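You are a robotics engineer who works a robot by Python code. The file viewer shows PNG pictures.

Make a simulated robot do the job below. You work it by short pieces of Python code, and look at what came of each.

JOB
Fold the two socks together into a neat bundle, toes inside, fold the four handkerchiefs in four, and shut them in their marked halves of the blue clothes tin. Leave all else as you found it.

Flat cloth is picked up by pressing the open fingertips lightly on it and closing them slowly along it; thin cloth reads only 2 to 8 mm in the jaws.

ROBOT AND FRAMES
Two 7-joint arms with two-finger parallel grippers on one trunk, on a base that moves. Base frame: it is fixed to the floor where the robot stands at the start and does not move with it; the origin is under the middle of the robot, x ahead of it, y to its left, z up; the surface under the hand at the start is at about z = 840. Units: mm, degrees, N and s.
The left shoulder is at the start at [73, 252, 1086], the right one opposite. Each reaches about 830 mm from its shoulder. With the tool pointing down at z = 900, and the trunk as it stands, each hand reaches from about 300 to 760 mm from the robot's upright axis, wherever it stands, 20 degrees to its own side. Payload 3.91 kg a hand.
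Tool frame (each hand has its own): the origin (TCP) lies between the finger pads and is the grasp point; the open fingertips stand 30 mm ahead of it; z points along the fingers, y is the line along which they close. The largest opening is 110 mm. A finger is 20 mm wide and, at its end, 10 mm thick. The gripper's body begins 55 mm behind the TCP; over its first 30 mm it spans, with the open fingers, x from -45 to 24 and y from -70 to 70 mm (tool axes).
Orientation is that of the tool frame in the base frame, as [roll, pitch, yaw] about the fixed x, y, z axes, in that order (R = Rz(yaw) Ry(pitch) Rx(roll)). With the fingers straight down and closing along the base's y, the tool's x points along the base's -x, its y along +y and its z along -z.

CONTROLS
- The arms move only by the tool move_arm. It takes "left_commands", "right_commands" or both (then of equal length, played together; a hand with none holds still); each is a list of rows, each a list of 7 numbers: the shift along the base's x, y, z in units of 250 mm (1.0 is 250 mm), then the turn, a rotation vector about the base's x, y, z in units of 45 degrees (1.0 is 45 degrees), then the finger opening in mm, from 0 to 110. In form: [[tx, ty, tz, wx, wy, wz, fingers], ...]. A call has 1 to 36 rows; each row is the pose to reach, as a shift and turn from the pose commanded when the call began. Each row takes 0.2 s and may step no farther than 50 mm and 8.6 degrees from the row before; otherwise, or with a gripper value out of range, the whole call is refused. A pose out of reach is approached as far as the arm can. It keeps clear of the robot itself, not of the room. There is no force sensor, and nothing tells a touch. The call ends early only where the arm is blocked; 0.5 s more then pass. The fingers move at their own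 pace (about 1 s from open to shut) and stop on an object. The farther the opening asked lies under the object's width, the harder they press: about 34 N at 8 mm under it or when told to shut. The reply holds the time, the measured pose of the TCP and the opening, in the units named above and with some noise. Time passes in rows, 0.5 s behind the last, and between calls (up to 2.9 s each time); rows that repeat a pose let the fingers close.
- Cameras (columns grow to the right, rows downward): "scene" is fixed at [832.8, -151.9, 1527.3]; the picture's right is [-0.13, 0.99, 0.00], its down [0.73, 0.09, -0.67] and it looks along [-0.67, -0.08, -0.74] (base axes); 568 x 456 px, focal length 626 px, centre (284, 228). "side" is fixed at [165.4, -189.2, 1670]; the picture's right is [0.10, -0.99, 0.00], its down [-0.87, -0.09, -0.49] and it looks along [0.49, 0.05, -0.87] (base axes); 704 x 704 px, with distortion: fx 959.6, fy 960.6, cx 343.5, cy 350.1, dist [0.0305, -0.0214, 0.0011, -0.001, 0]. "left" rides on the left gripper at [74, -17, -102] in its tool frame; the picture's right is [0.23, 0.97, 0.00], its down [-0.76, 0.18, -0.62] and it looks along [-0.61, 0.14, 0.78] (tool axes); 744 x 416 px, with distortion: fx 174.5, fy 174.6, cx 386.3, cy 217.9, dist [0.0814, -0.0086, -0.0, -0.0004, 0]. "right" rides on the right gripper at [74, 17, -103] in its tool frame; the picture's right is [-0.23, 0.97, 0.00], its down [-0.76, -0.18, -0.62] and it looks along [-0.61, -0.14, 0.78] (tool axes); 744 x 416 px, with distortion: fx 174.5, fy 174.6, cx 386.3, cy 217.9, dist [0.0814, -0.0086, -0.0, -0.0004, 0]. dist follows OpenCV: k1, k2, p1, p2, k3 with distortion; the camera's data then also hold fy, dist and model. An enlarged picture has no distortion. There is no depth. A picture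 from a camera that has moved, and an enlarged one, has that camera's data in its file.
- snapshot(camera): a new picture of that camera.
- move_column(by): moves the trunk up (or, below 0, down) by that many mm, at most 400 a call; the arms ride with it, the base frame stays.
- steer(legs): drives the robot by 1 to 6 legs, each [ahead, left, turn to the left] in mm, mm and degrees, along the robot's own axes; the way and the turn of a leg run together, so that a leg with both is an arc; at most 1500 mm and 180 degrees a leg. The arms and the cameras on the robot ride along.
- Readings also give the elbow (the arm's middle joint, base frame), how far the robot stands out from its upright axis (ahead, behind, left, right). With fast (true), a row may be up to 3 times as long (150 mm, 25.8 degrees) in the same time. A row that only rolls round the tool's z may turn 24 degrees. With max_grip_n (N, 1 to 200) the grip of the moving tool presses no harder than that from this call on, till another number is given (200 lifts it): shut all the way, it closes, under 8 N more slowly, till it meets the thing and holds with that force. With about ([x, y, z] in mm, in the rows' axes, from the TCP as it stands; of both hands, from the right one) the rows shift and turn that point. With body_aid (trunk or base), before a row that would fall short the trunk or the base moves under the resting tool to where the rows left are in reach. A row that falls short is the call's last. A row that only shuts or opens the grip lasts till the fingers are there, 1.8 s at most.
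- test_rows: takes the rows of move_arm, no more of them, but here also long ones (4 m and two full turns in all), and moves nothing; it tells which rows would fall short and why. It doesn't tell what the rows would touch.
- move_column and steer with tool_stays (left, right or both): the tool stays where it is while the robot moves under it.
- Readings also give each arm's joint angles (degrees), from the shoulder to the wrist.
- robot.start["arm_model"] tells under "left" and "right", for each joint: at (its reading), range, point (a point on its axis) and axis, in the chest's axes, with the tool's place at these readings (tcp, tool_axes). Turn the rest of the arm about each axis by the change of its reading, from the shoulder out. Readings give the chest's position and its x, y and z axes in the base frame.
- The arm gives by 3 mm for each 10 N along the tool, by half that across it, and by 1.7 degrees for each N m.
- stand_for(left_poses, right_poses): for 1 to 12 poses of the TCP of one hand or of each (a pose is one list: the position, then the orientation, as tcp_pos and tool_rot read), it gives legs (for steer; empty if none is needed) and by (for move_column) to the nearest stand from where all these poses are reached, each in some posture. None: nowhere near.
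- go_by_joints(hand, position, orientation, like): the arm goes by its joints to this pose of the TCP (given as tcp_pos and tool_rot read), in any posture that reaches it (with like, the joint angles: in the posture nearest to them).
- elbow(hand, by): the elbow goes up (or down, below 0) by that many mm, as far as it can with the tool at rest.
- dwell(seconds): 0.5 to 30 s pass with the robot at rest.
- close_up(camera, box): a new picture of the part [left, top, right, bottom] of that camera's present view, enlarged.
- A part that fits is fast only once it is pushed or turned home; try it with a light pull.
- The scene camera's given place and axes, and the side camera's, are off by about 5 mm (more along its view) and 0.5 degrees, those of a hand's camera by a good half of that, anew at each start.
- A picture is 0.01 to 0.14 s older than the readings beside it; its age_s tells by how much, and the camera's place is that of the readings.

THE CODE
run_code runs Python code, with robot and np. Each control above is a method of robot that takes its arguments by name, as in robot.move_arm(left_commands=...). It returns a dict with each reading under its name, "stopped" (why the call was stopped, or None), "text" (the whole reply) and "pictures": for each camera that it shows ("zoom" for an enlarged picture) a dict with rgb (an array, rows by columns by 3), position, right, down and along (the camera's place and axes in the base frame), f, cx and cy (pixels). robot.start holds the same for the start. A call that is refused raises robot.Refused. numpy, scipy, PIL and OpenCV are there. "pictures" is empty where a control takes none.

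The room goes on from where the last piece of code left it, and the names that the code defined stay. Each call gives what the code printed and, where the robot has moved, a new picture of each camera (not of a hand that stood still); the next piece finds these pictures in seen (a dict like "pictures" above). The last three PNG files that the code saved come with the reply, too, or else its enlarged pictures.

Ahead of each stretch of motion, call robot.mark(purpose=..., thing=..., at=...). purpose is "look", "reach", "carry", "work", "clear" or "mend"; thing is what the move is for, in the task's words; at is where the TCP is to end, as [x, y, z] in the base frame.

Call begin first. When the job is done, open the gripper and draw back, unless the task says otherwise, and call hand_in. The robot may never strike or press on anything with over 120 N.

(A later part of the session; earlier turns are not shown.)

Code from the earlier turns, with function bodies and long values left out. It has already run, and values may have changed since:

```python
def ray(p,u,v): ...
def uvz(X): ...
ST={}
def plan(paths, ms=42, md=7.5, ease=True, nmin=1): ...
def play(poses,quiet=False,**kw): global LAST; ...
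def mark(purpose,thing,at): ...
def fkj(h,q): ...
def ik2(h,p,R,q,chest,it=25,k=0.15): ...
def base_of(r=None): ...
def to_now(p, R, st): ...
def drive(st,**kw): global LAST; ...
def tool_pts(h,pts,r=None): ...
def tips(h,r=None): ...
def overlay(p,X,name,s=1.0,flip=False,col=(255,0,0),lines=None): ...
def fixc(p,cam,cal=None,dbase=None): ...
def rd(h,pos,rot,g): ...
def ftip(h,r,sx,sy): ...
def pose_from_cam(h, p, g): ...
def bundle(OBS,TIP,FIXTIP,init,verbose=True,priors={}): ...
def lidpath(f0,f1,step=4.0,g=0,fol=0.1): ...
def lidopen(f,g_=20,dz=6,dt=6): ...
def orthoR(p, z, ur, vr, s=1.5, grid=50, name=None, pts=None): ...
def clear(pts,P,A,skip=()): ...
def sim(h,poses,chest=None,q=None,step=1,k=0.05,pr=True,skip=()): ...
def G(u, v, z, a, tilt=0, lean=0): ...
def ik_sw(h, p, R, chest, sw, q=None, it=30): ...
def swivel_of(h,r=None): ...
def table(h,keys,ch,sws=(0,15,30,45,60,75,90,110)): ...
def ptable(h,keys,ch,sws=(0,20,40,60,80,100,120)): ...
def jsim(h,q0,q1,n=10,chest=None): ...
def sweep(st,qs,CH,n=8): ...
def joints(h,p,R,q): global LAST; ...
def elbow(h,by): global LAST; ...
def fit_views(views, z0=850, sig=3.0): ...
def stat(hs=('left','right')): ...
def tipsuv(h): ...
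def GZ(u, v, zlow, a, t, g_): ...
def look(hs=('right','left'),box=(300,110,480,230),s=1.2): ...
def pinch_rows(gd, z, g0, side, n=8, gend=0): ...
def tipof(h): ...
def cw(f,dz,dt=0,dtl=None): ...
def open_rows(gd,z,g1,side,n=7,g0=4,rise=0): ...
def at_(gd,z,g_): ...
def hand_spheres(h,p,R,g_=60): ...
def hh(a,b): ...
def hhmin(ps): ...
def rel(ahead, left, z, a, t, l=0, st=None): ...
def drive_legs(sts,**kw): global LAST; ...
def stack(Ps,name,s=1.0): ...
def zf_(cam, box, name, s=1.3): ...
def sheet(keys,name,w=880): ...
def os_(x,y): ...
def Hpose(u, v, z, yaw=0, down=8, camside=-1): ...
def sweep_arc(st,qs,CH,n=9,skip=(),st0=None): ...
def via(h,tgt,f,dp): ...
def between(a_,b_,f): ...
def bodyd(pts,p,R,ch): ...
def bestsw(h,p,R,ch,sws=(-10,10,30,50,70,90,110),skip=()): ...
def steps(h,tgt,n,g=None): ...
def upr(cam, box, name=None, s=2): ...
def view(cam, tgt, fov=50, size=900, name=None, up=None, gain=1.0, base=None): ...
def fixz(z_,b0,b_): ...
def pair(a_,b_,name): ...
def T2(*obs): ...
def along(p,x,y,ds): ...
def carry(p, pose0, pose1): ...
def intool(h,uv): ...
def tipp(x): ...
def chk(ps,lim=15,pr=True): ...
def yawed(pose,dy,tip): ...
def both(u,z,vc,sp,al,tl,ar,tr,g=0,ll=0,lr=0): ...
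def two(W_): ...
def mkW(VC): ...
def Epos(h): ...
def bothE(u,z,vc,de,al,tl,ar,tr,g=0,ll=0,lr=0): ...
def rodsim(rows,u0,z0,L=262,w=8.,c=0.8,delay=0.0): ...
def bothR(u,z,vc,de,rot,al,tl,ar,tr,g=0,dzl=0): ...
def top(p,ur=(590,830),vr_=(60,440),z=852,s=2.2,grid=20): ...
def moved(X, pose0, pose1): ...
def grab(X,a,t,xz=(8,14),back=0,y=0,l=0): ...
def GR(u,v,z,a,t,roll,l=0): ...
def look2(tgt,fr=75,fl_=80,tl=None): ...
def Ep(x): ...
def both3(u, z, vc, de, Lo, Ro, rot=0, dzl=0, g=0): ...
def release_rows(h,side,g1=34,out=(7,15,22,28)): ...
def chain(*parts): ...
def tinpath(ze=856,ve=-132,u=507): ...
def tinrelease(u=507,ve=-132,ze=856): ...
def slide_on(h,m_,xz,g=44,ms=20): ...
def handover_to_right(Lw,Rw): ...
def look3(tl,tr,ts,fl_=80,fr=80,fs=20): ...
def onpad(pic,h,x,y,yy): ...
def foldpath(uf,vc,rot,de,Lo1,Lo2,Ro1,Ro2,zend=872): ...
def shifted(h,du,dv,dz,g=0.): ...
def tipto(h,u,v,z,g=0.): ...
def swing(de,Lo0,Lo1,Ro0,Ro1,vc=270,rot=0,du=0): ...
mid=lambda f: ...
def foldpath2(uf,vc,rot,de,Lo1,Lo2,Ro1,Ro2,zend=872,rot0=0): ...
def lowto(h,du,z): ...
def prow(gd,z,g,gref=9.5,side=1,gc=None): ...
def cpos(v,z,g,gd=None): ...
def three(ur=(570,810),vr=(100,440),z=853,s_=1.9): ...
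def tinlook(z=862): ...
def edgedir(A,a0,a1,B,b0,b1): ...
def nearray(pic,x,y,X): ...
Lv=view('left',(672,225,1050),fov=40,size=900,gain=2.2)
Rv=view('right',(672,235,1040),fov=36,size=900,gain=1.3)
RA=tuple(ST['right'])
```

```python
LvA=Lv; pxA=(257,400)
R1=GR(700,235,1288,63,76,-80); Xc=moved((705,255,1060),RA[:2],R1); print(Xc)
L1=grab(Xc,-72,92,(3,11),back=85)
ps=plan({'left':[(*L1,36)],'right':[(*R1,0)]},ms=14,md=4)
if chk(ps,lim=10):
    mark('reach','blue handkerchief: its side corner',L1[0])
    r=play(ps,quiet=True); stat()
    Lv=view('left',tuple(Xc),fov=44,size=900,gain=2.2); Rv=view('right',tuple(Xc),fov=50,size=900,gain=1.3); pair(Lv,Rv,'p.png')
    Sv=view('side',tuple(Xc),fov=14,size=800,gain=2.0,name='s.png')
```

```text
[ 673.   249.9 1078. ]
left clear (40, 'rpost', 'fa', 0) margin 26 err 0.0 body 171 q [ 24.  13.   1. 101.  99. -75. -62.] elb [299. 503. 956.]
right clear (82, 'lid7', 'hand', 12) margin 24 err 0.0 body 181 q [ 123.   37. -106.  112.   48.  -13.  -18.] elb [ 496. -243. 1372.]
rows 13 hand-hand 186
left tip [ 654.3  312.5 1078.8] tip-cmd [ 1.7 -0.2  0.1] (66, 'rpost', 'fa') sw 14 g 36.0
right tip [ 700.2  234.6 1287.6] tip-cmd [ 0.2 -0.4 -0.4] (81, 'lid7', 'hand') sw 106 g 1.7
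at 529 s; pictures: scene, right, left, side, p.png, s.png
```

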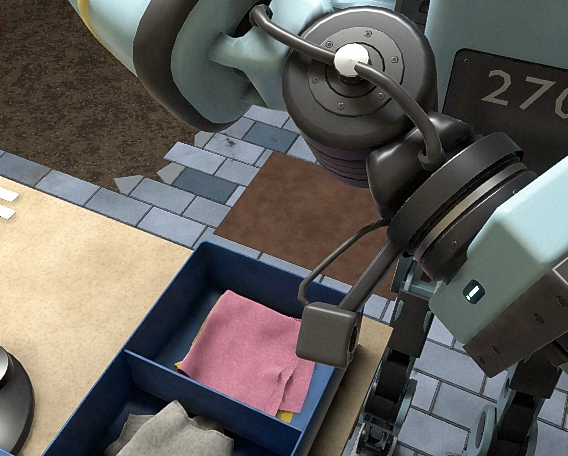

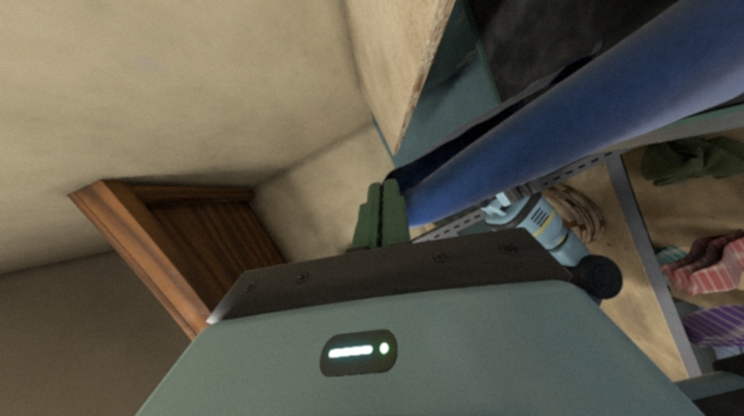

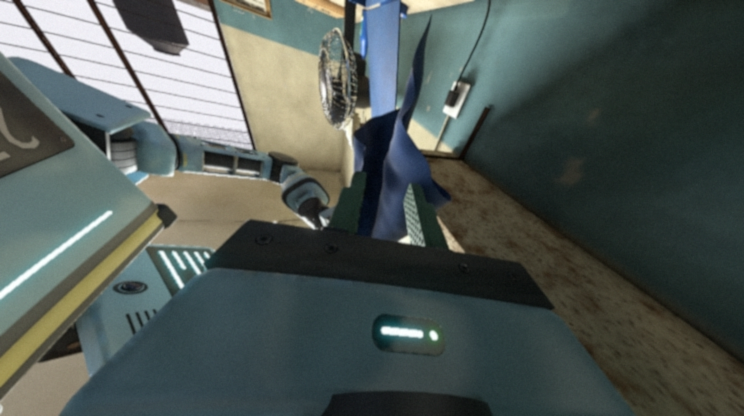

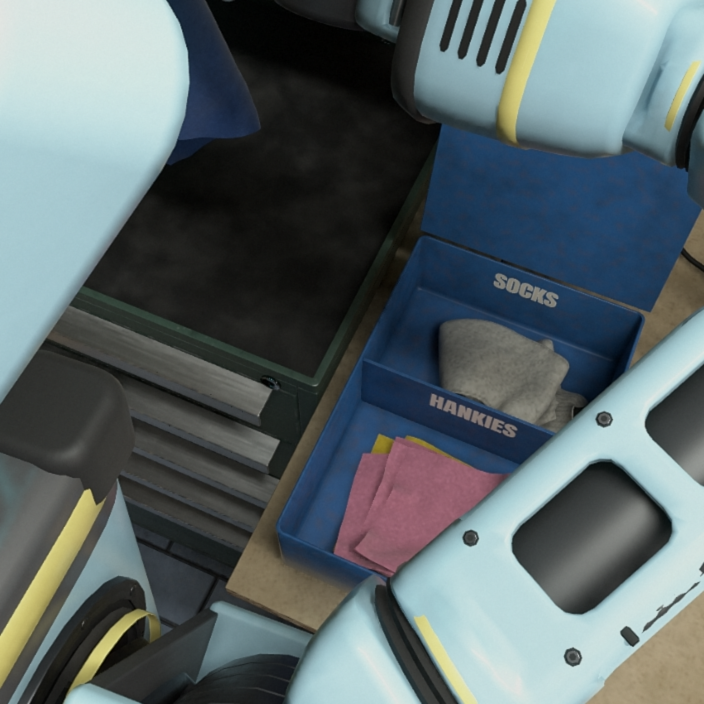

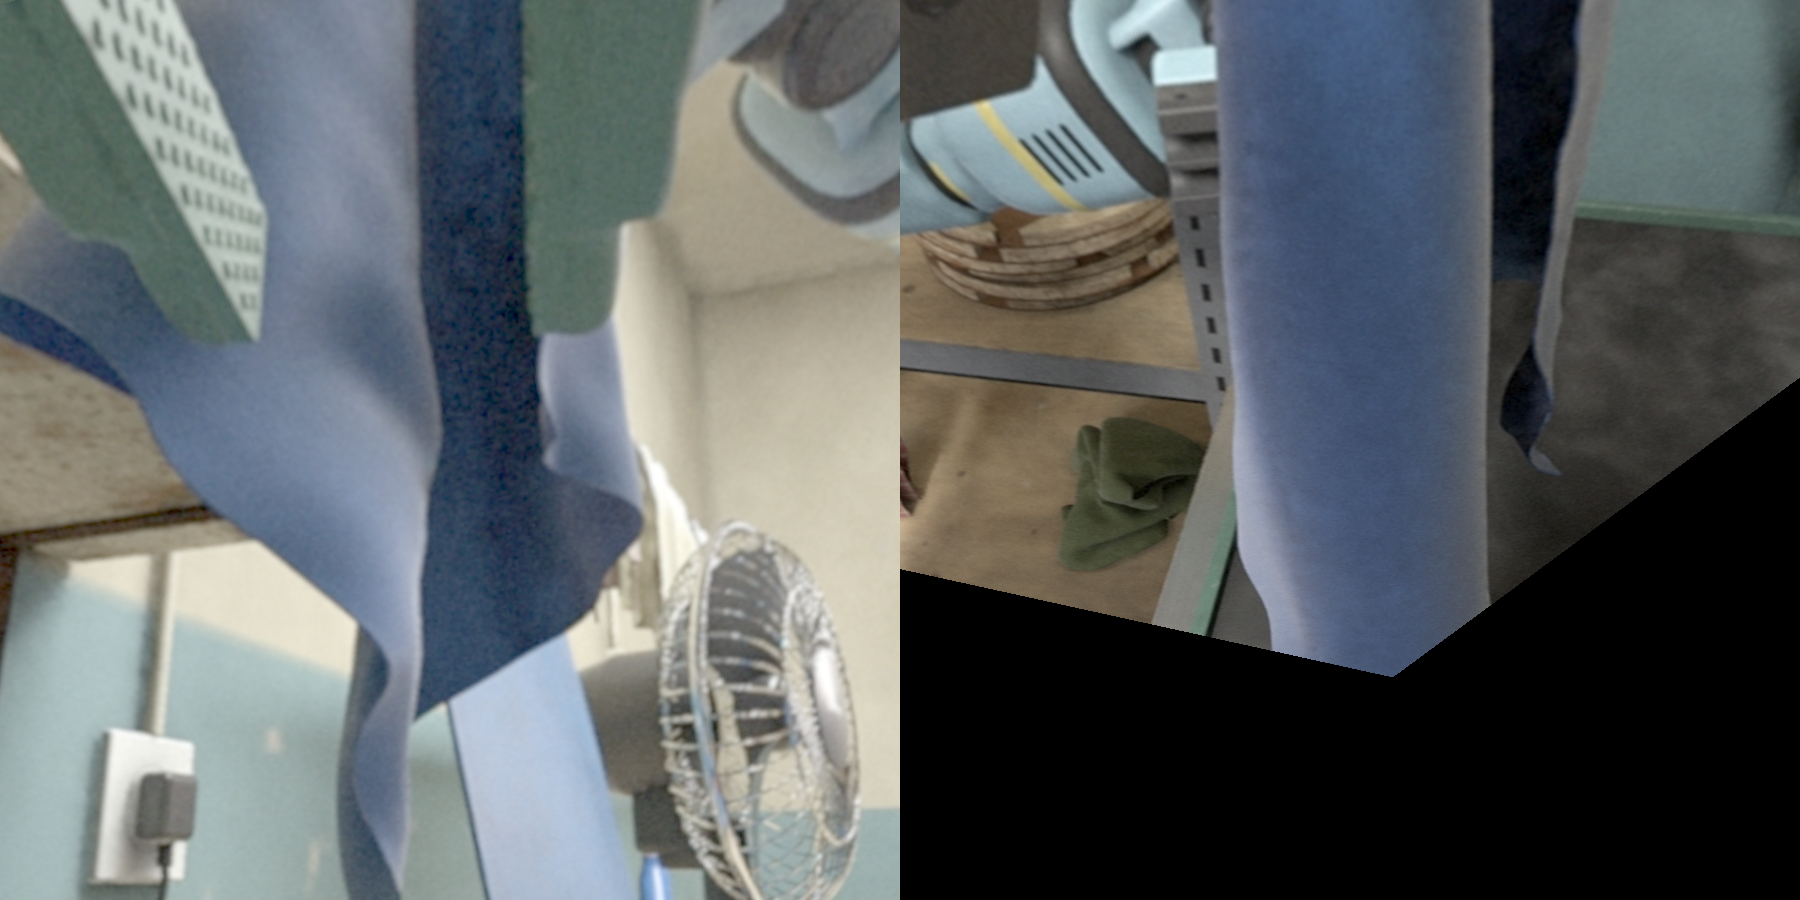

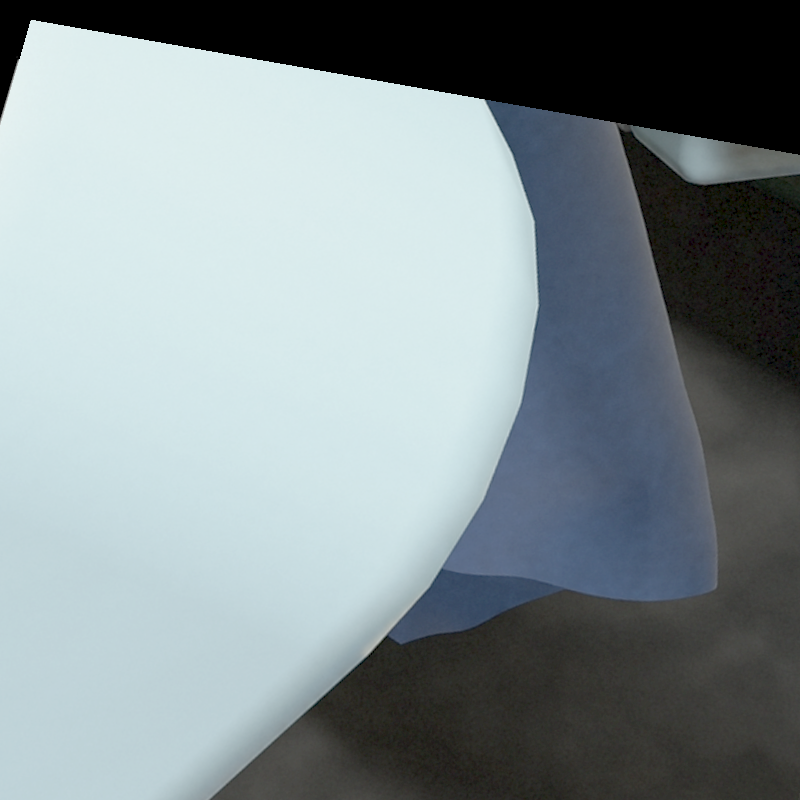

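```python
A_=carry(LvA,RA[:2],ST['right'][:2])
C,e=T2((A_,*pxA),(Lv,548,468)); print(C,e,intool('left',C))
F,e=T2((A_,596,505),(Lv,642,520)); print('fold',F,e,intool('left',F))
Bm=intool('left',nearray(Lv,437,430,C)); print('sheet silhouette',Bm)
Lz=view('left',tuple(C+[0,0,12]),fov=22,size=800,gain=2.4,name='p.png')
```

```text
[ 652.8  251.9 1072.6] [1.9, 1.9] [  8.1 -18.6  87.6]
fold [ 650.2  182.1 1066.7] [13.9, 13.9] [ 16.3 -42.6 153. ]
sheet silhouette [ 3.4  1.3 84. ]
at 529 s; pictures: p.png
```

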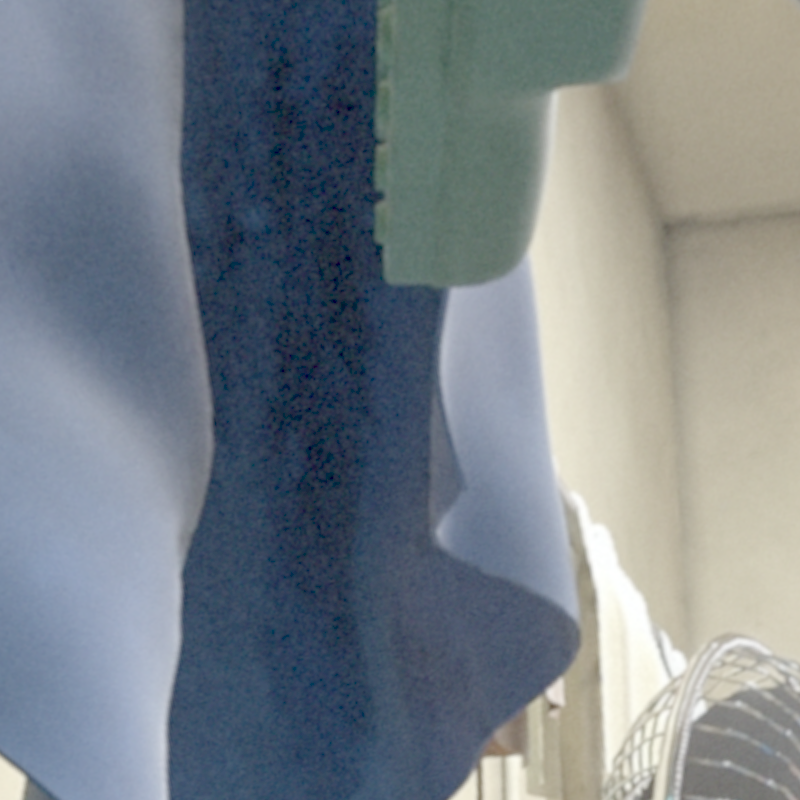

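```python
C,e=T2((A_,*pxA),(Lz,465,487)); m_=intool('left',C); print(C,e,m_)
LzA=Lz
p_,R_,_=ST['left']; L2=(p_+R_.apply([m_[0]-3,m_[1]-1,m_[2]-46]),R_,27.)
ps=plan({'left':[L2]},ms=12)
if chk(ps,lim=10):
    r=play(ps,quiet=True); stat()
    Lz=view('left',tuple(C+[0,0,8]),fov=30,size=900,gain=2.4); Sv=view('side',tuple(C),fov=12,size=900,gain=2.0); pair(Lz,Sv,'p.png')
```

```text
[ 645.7  253.2 1073.5] [0.2, 0.2] [  7.1 -25.   84.2]
left clear (70, 'rpost', 'fa', 0) margin 33 err 0.0 body 149 q [ 21.  10.  -3. 106.  94. -71. -61.] elb [288. 482. 947.]
rows 5 hand-hand 168
left tip [ 641.1  268.3 1076.2] tip-cmd [1.4 0.  0.2] (101, 'rpost', 'fa') sw 12 g 27.7
right tip [ 699.9  234.6 1287.6] tip-cmd [-0.1 -0.4 -0.4] (81, 'lid7', 'hand') sw 106 g 1.7
at 530 s; pictures: scene, left, side, p.png
```

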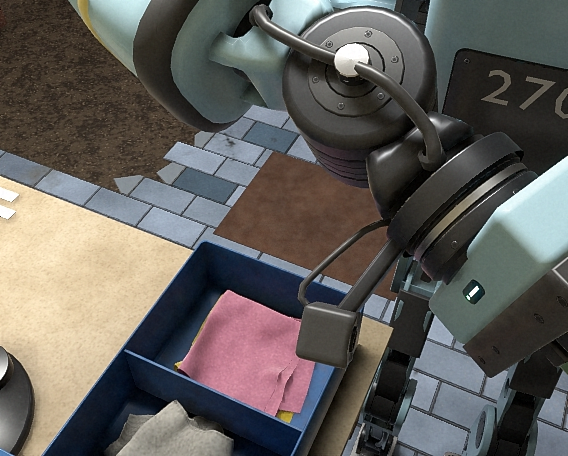

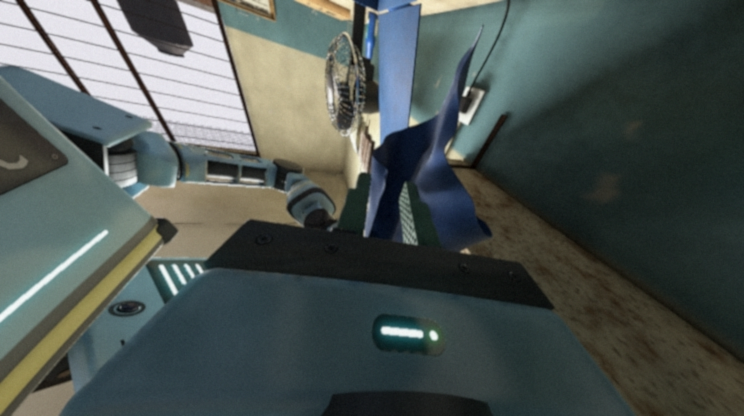

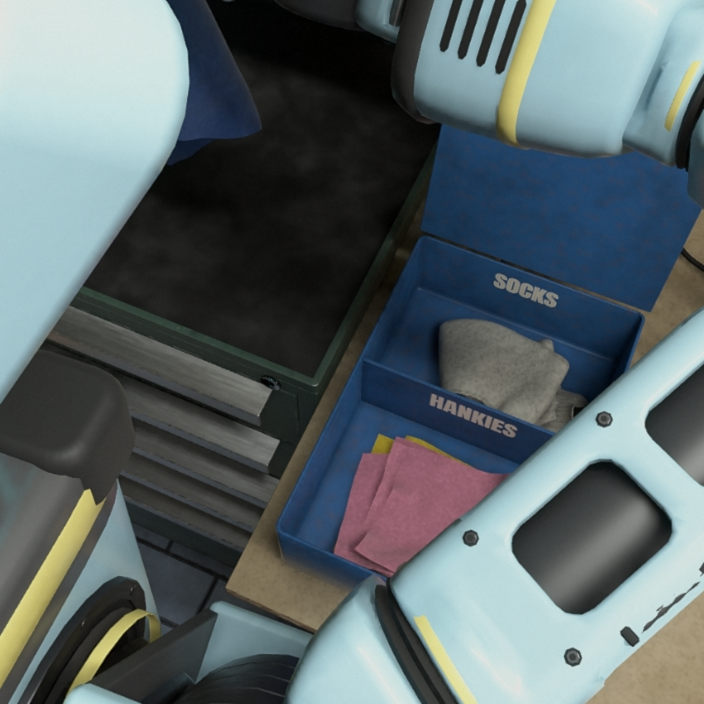

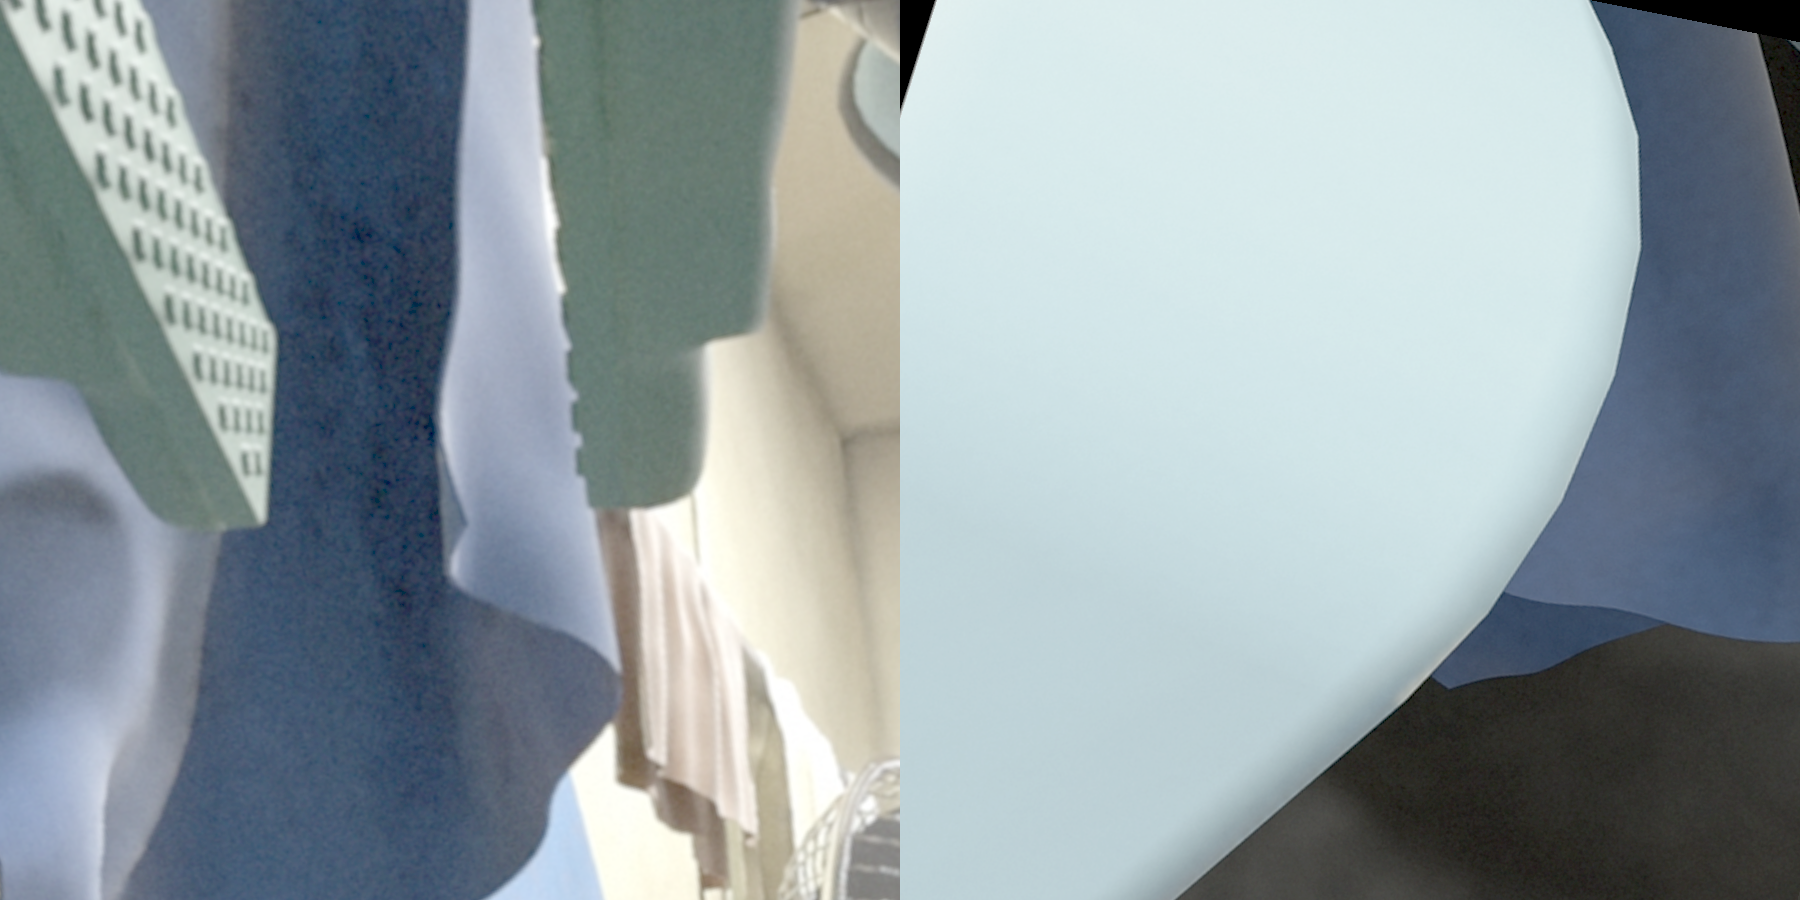

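```python
C3,e=T2((A_,*pxA),(LzA,465,487),(Lz,466,523)); m_=intool('left',C3); print(C3,e,m_)
C4,e=T2((LzA,465,487),(Lz,466,523)); print(C4,e,intool('left',C4))
if abs(m_[2]-46)<6 and abs(m_[1])<7:
    rows=slide_on('left',m_+[0,1,0],(3,11),g=27,ms=12)
    rows=rows[:-3]+[(rows[-1][0],rows[-1][1],14.),rows[-1]]
    mark('reach','blue handkerchief: take the side corner',rows[-1][0])
    r=play({'left':rows},quiet=True,max_grip_n=25); stat()
    Lz=view('left',tuple(C+[0,0,8]),fov=50,size=900,gain=2.4); Sv=view('side',tuple(C),fov=14,size=900,gain=2.0); pair(Lz,Sv,'p.png')
```

```text
[ 644.9  253.1 1073.2] [0.2, 0.9, 0.9] [ 3.3  0.3 45.9]
[ 648.1  243.9 1077.7] [0.2, 0.2] [-0.9  0.5 55.8]
left tip [ 653.3  235.5 1076.6] tip-cmd [ 1.6  0.  -0.3] (113, 'cab', 'fa') sw 10 g 1.7
right tip [ 700.   234.7 1287.5] tip-cmd [-0.  -0.3 -0.5] (81, 'lid7', 'hand') sw 106 g 1.7
at 534 s; pictures: scene, left, side, p.png
```

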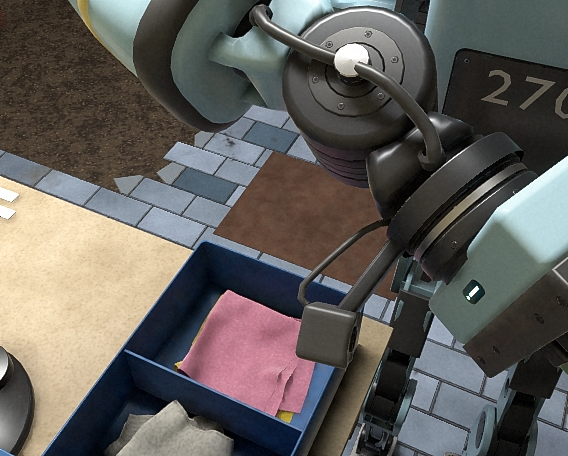

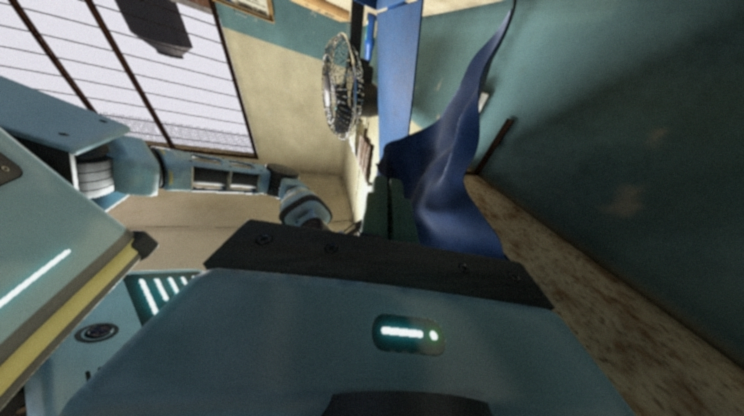

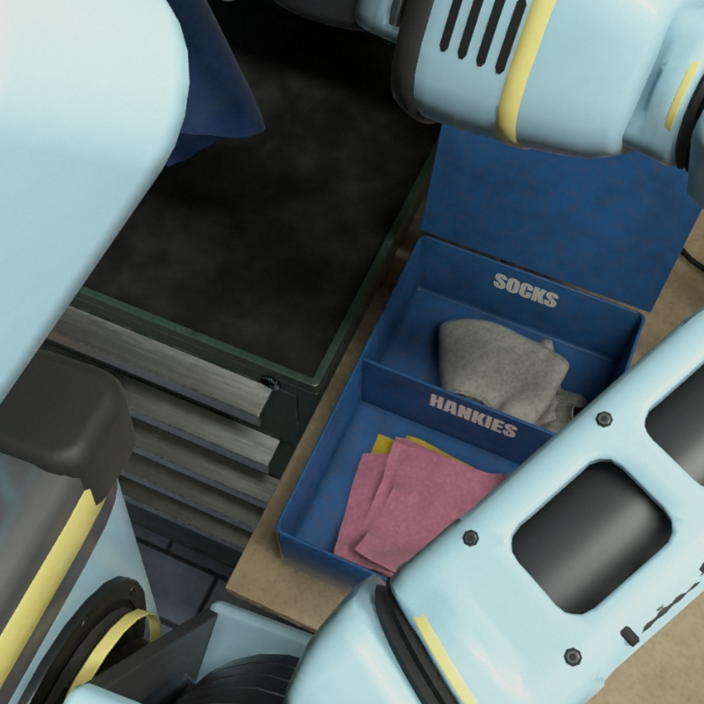

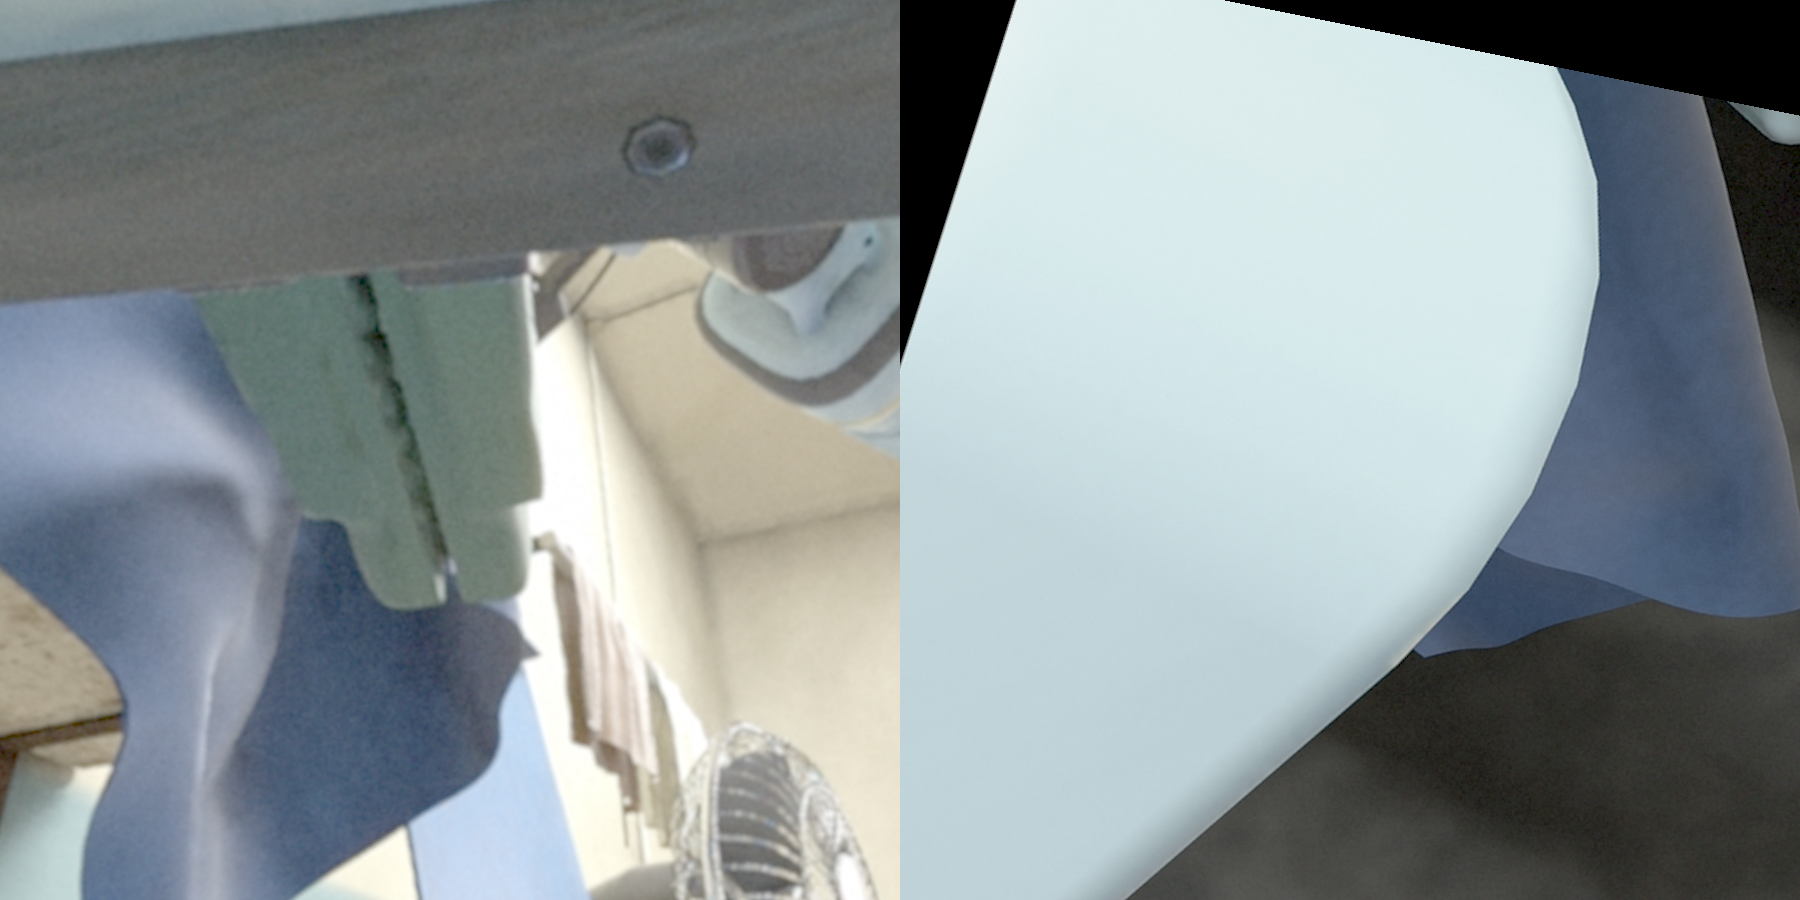

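```python
Lo0=(-38,56,0); Ro0=(22,48,-50); Lo1=(-43,38,0); Ro1=(28,26,-35); Lo2=(-43,8,0); Ro2=(30,10,-24)
B_=both3(650,1150,270,206,Lo0,Ro0)
PL=[(*G(645,285,1098,-62,82),0),(*G(645,338,1130,-48,68),0),B_[0]]
PR=[(*GR(685,208,1252,50,68,-72),0),(*GR(665,178,1198,34,56,-60),0),B_[1]]
ps=plan({'left':PL,'right':PR},ms=20,md=5)
print(round(np.linalg.norm(Ep(ST['left'])-Ep(ST['right']))),[round(np.linalg.norm(Ep(a_)-Ep(b_))) for a_,b_ in zip(ps['left'],ps['right'])]); print(chk(ps,lim=10))
```

```text
212 [206, 195, 187, 182, 177, 173, 171, 171, 175, 180, 183, 188, 194, 202, 206]
left clear (45, 'rb3', 'ua', 14) margin 14 err 0.0 body 141 q [ 39.  26.  -7. 130.  55. -92.   1.] elb [ 357.  575. 1020.]
right clear (83, 'lid7', 'hand', 0) margin 16 err 0.0 body 171 q [112.  30. -98. 128.  52. -76.  38.] elb [ 527. -204. 1334.]
rows 15 hand-hand 119
True
at 534 s; pictures: none, as the robot has not moved
```

```python
mark('work','blue handkerchief: spread it between both hands',PR[-1][0])
r=play(ps,quiet=True); stat()
Lv,Rv,Sv=look3((650,240,1080),(650,290,1080),(650,270,1060),fl_=110,fr=110,fs=26)
```

```text
left tip [ 650.6  368.5 1149.8] tip-cmd [ 0.6  0.3 -0.2] (48, 'rb3', 'fa') sw 25 g 1.7
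right tip [ 649.3  162.7 1149. ] tip-cmd [-0.7 -0.1 -1. ] (100, 'fan', 'ua') sw 102 g 1.7
at 539 s; pictures: scene, right, left, side, p.png, s.png
```

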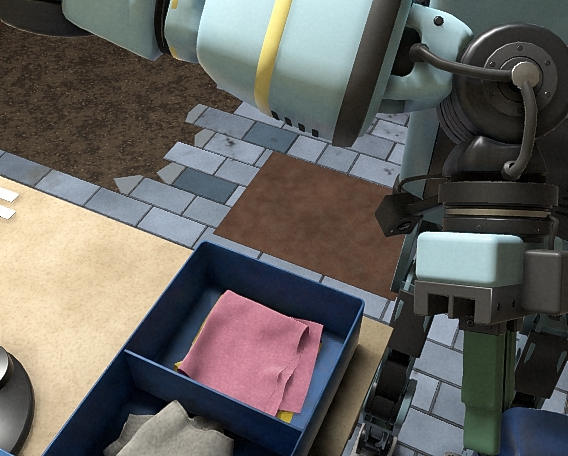

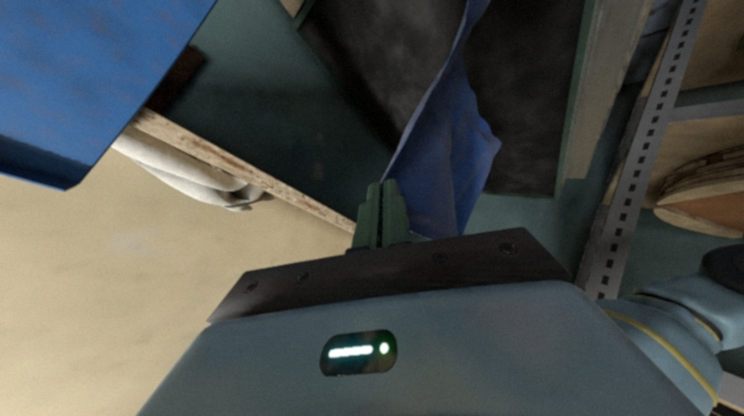

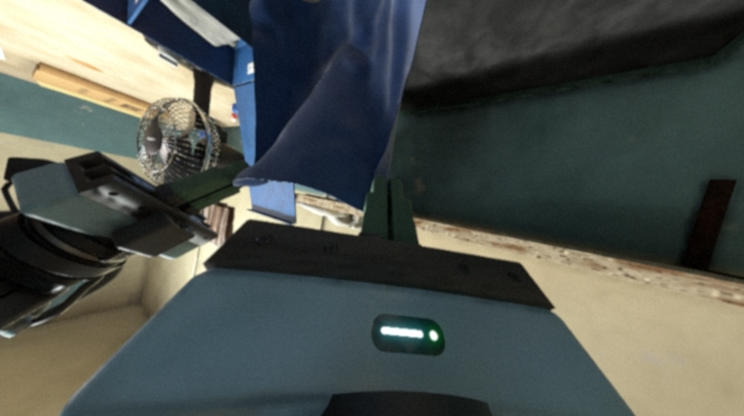

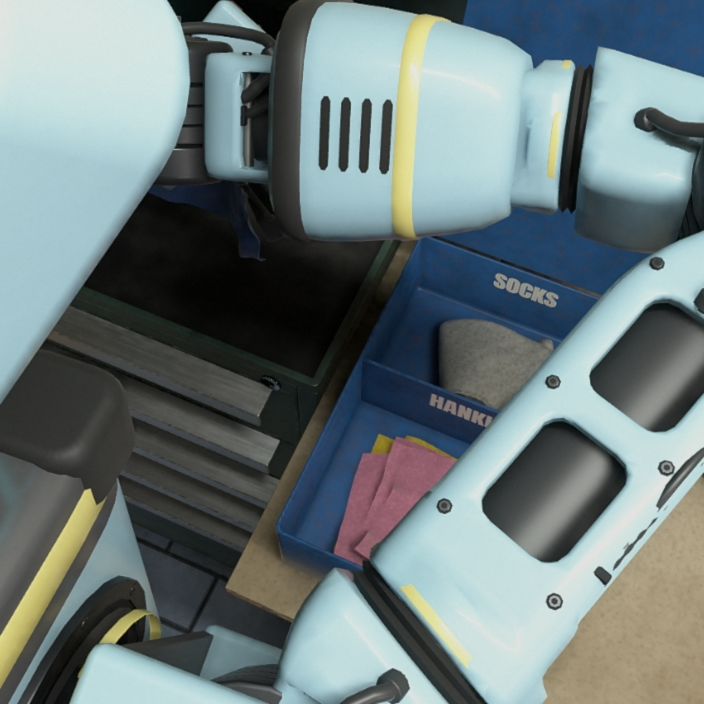

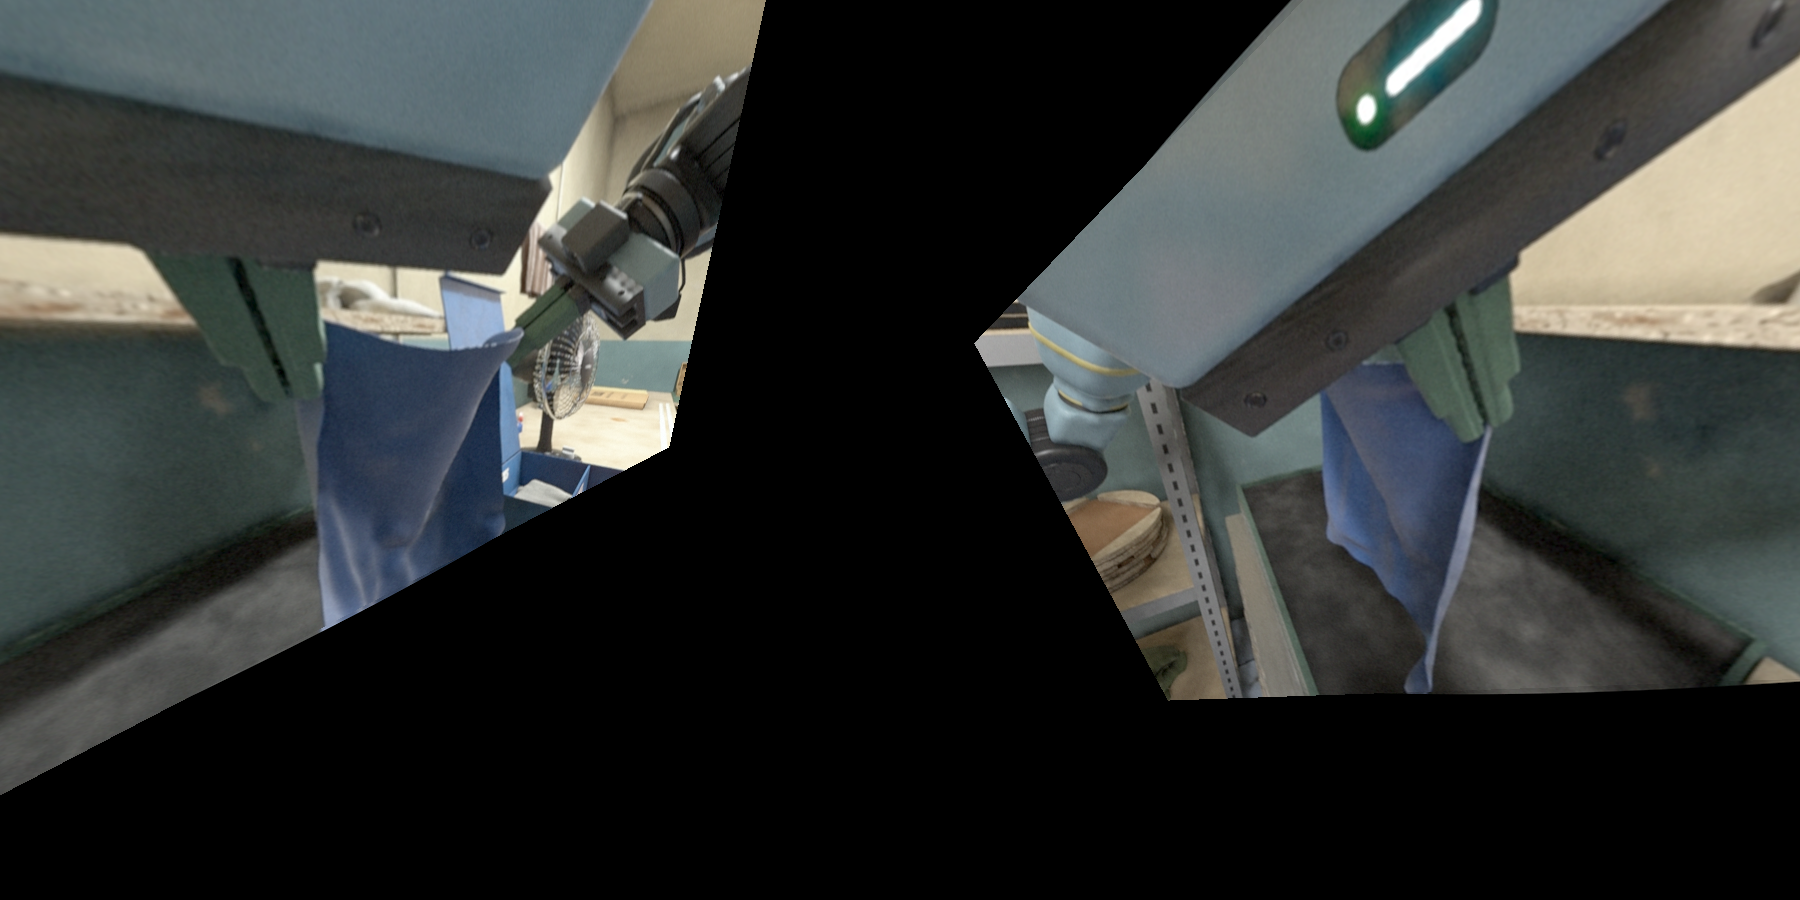

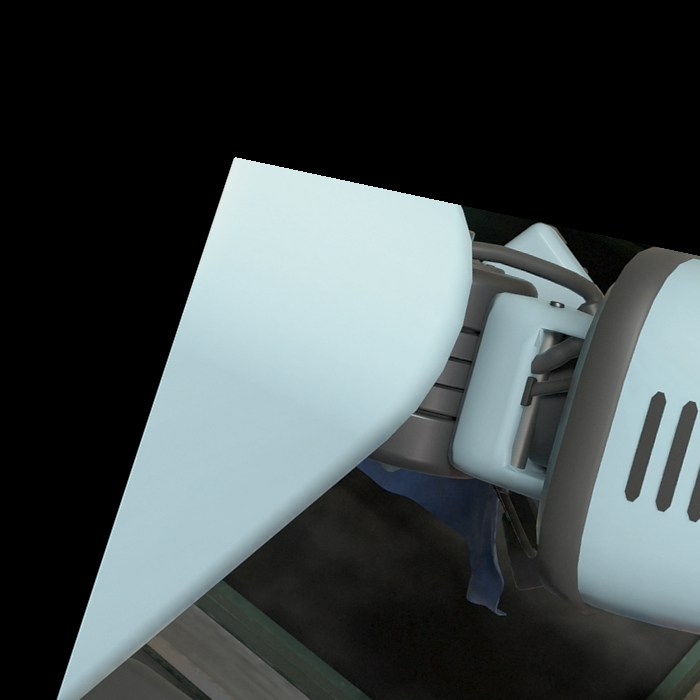

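```python
def swing2(de,Lo0,Lo1,Ro0,Ro1,vc=270,rot=0,du=0,fw=18):
    ks=[(770+fw,1122),(762+fw,1095),(670+fw*0.8,1018),(588+fw*0.3,944),(545,908),(530,898)]; fs=[0.1,0.2,0.45,0.75,0.95,1]
    return [both3(u+du*f,z,vc,de,np.array(Lo0)+(np.array(Lo1)-Lo0)*f,np.array(Ro0)+(np.array(Ro1)-Ro0)*f,rot*min(1,f*1.5)) for (u,z),f in zip(ks,fs)]
de=215
SW=two(swing2(de,Lo0,Lo1,Ro0,Ro1,rot=3,du=6)); ps=plan(SW,ms=25,ease=False)
if chk(ps,lim=12):
    mark('work','blue handkerchief: lay it flat on the mat',SW['right'][-1][0])
    r=play(ps,quiet=True,fast=True); stat(); _=three((500,830),(80,440),852,1.8)
```

```text
left clear (34, 'wshelf', 'hand', 5) margin 11 err 0.0 body 192 q [ -0.  33. -12. 133.  40. -76. -11.] elb [163. 590. 974.]
right clear (32, 'wshelf', 'hand', 6) margin 18 err 0.0 body 158 q [  85.   25. -111.  126.   38.  -73.   52.] elb [ 536. -178. 1183.]
rows 20 hand-hand 148
left tip [531.1 376.4 898.3] tip-cmd [0.7 0.3 0.3] (56, 'rb3', 'ua') sw 39 g 1.7
right tip [540.5 157.2 898.2] tip-cmd [-1.4 -0.3  0.2] (67, 'fan', 'ua') sw 94 g 1.7
at 544 s; pictures: scene, right, left, side, t.png
```

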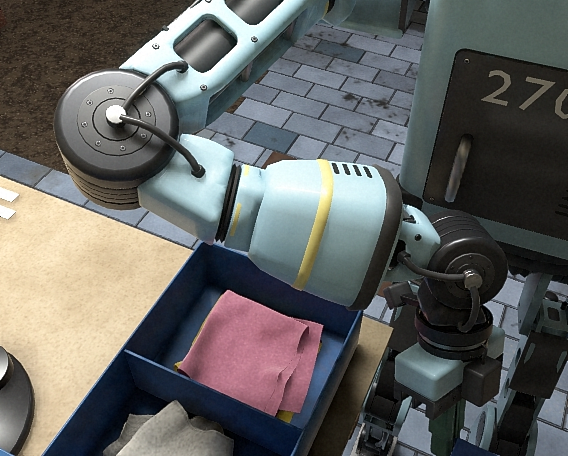

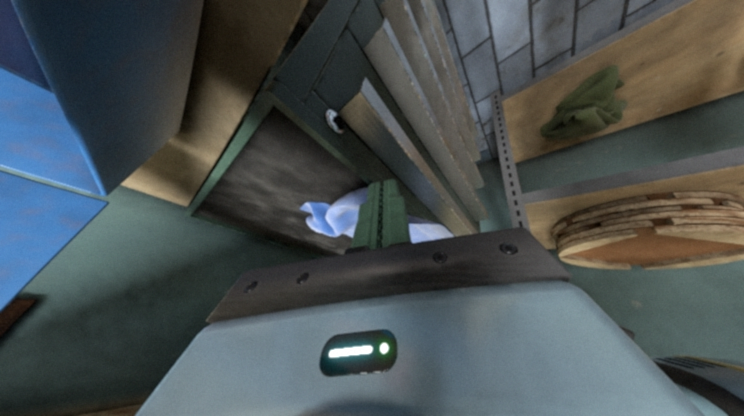

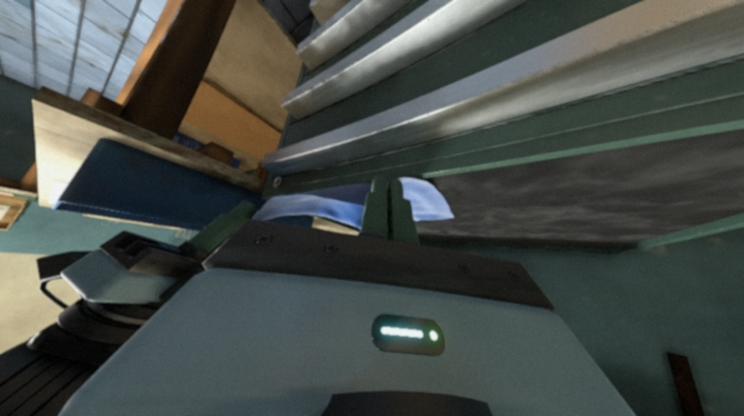

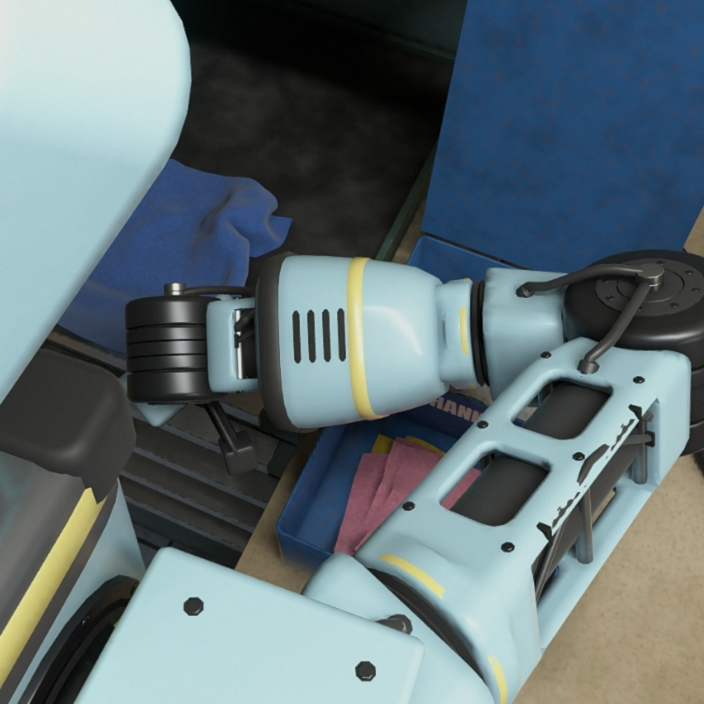

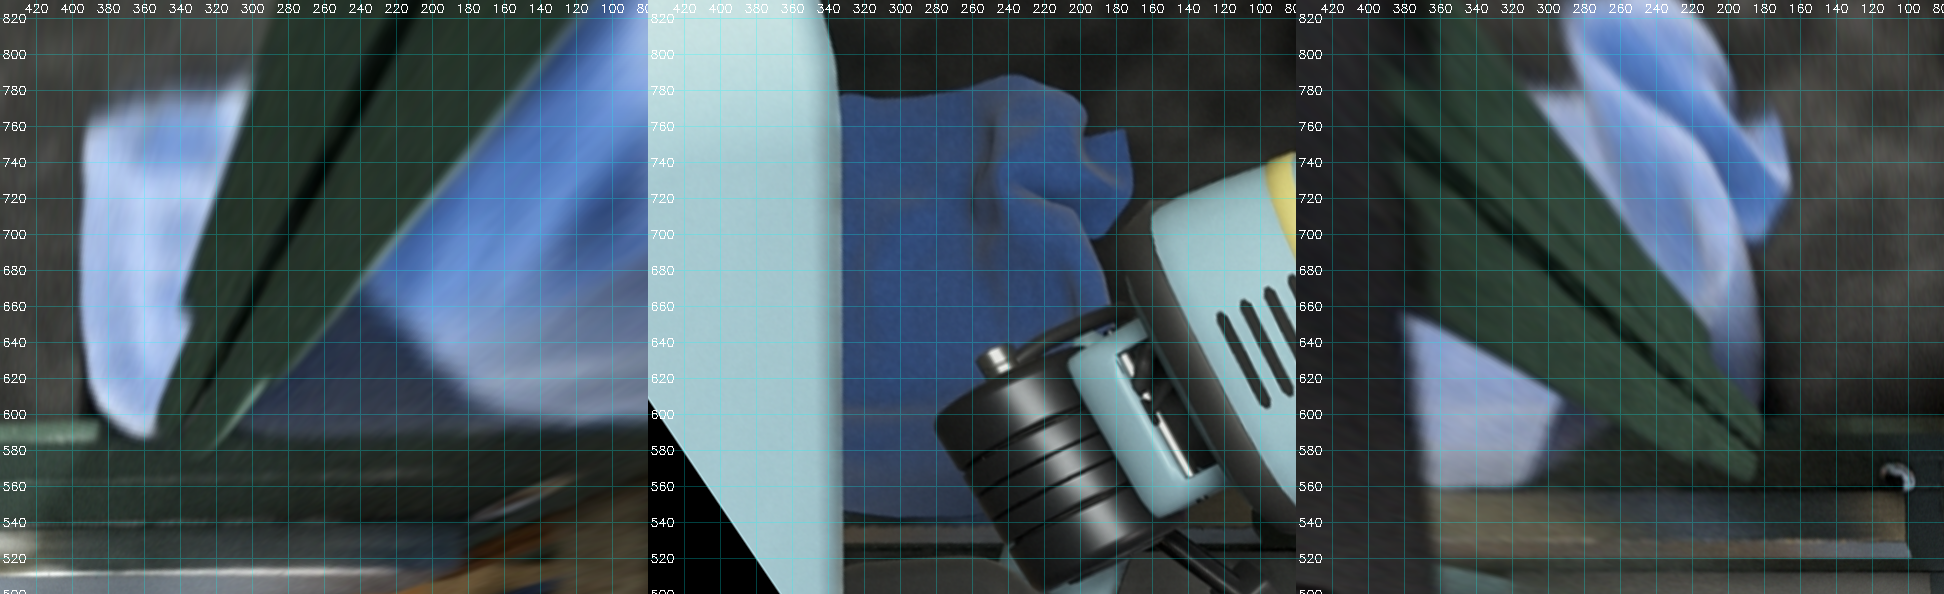

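```python
Lv=view('left',(570,200,885),fov=56,size=900,gain=1.5); Rv=view('right',(650,200,865),fov=70,size=900,gain=1.2); pair(Lv,Rv,'p.png')
Sv=view('side',(700,220,860),fov=14,size=900,gain=2.0,name='s.png')
```

```text
at 544 s; pictures: p.png, s.png
```

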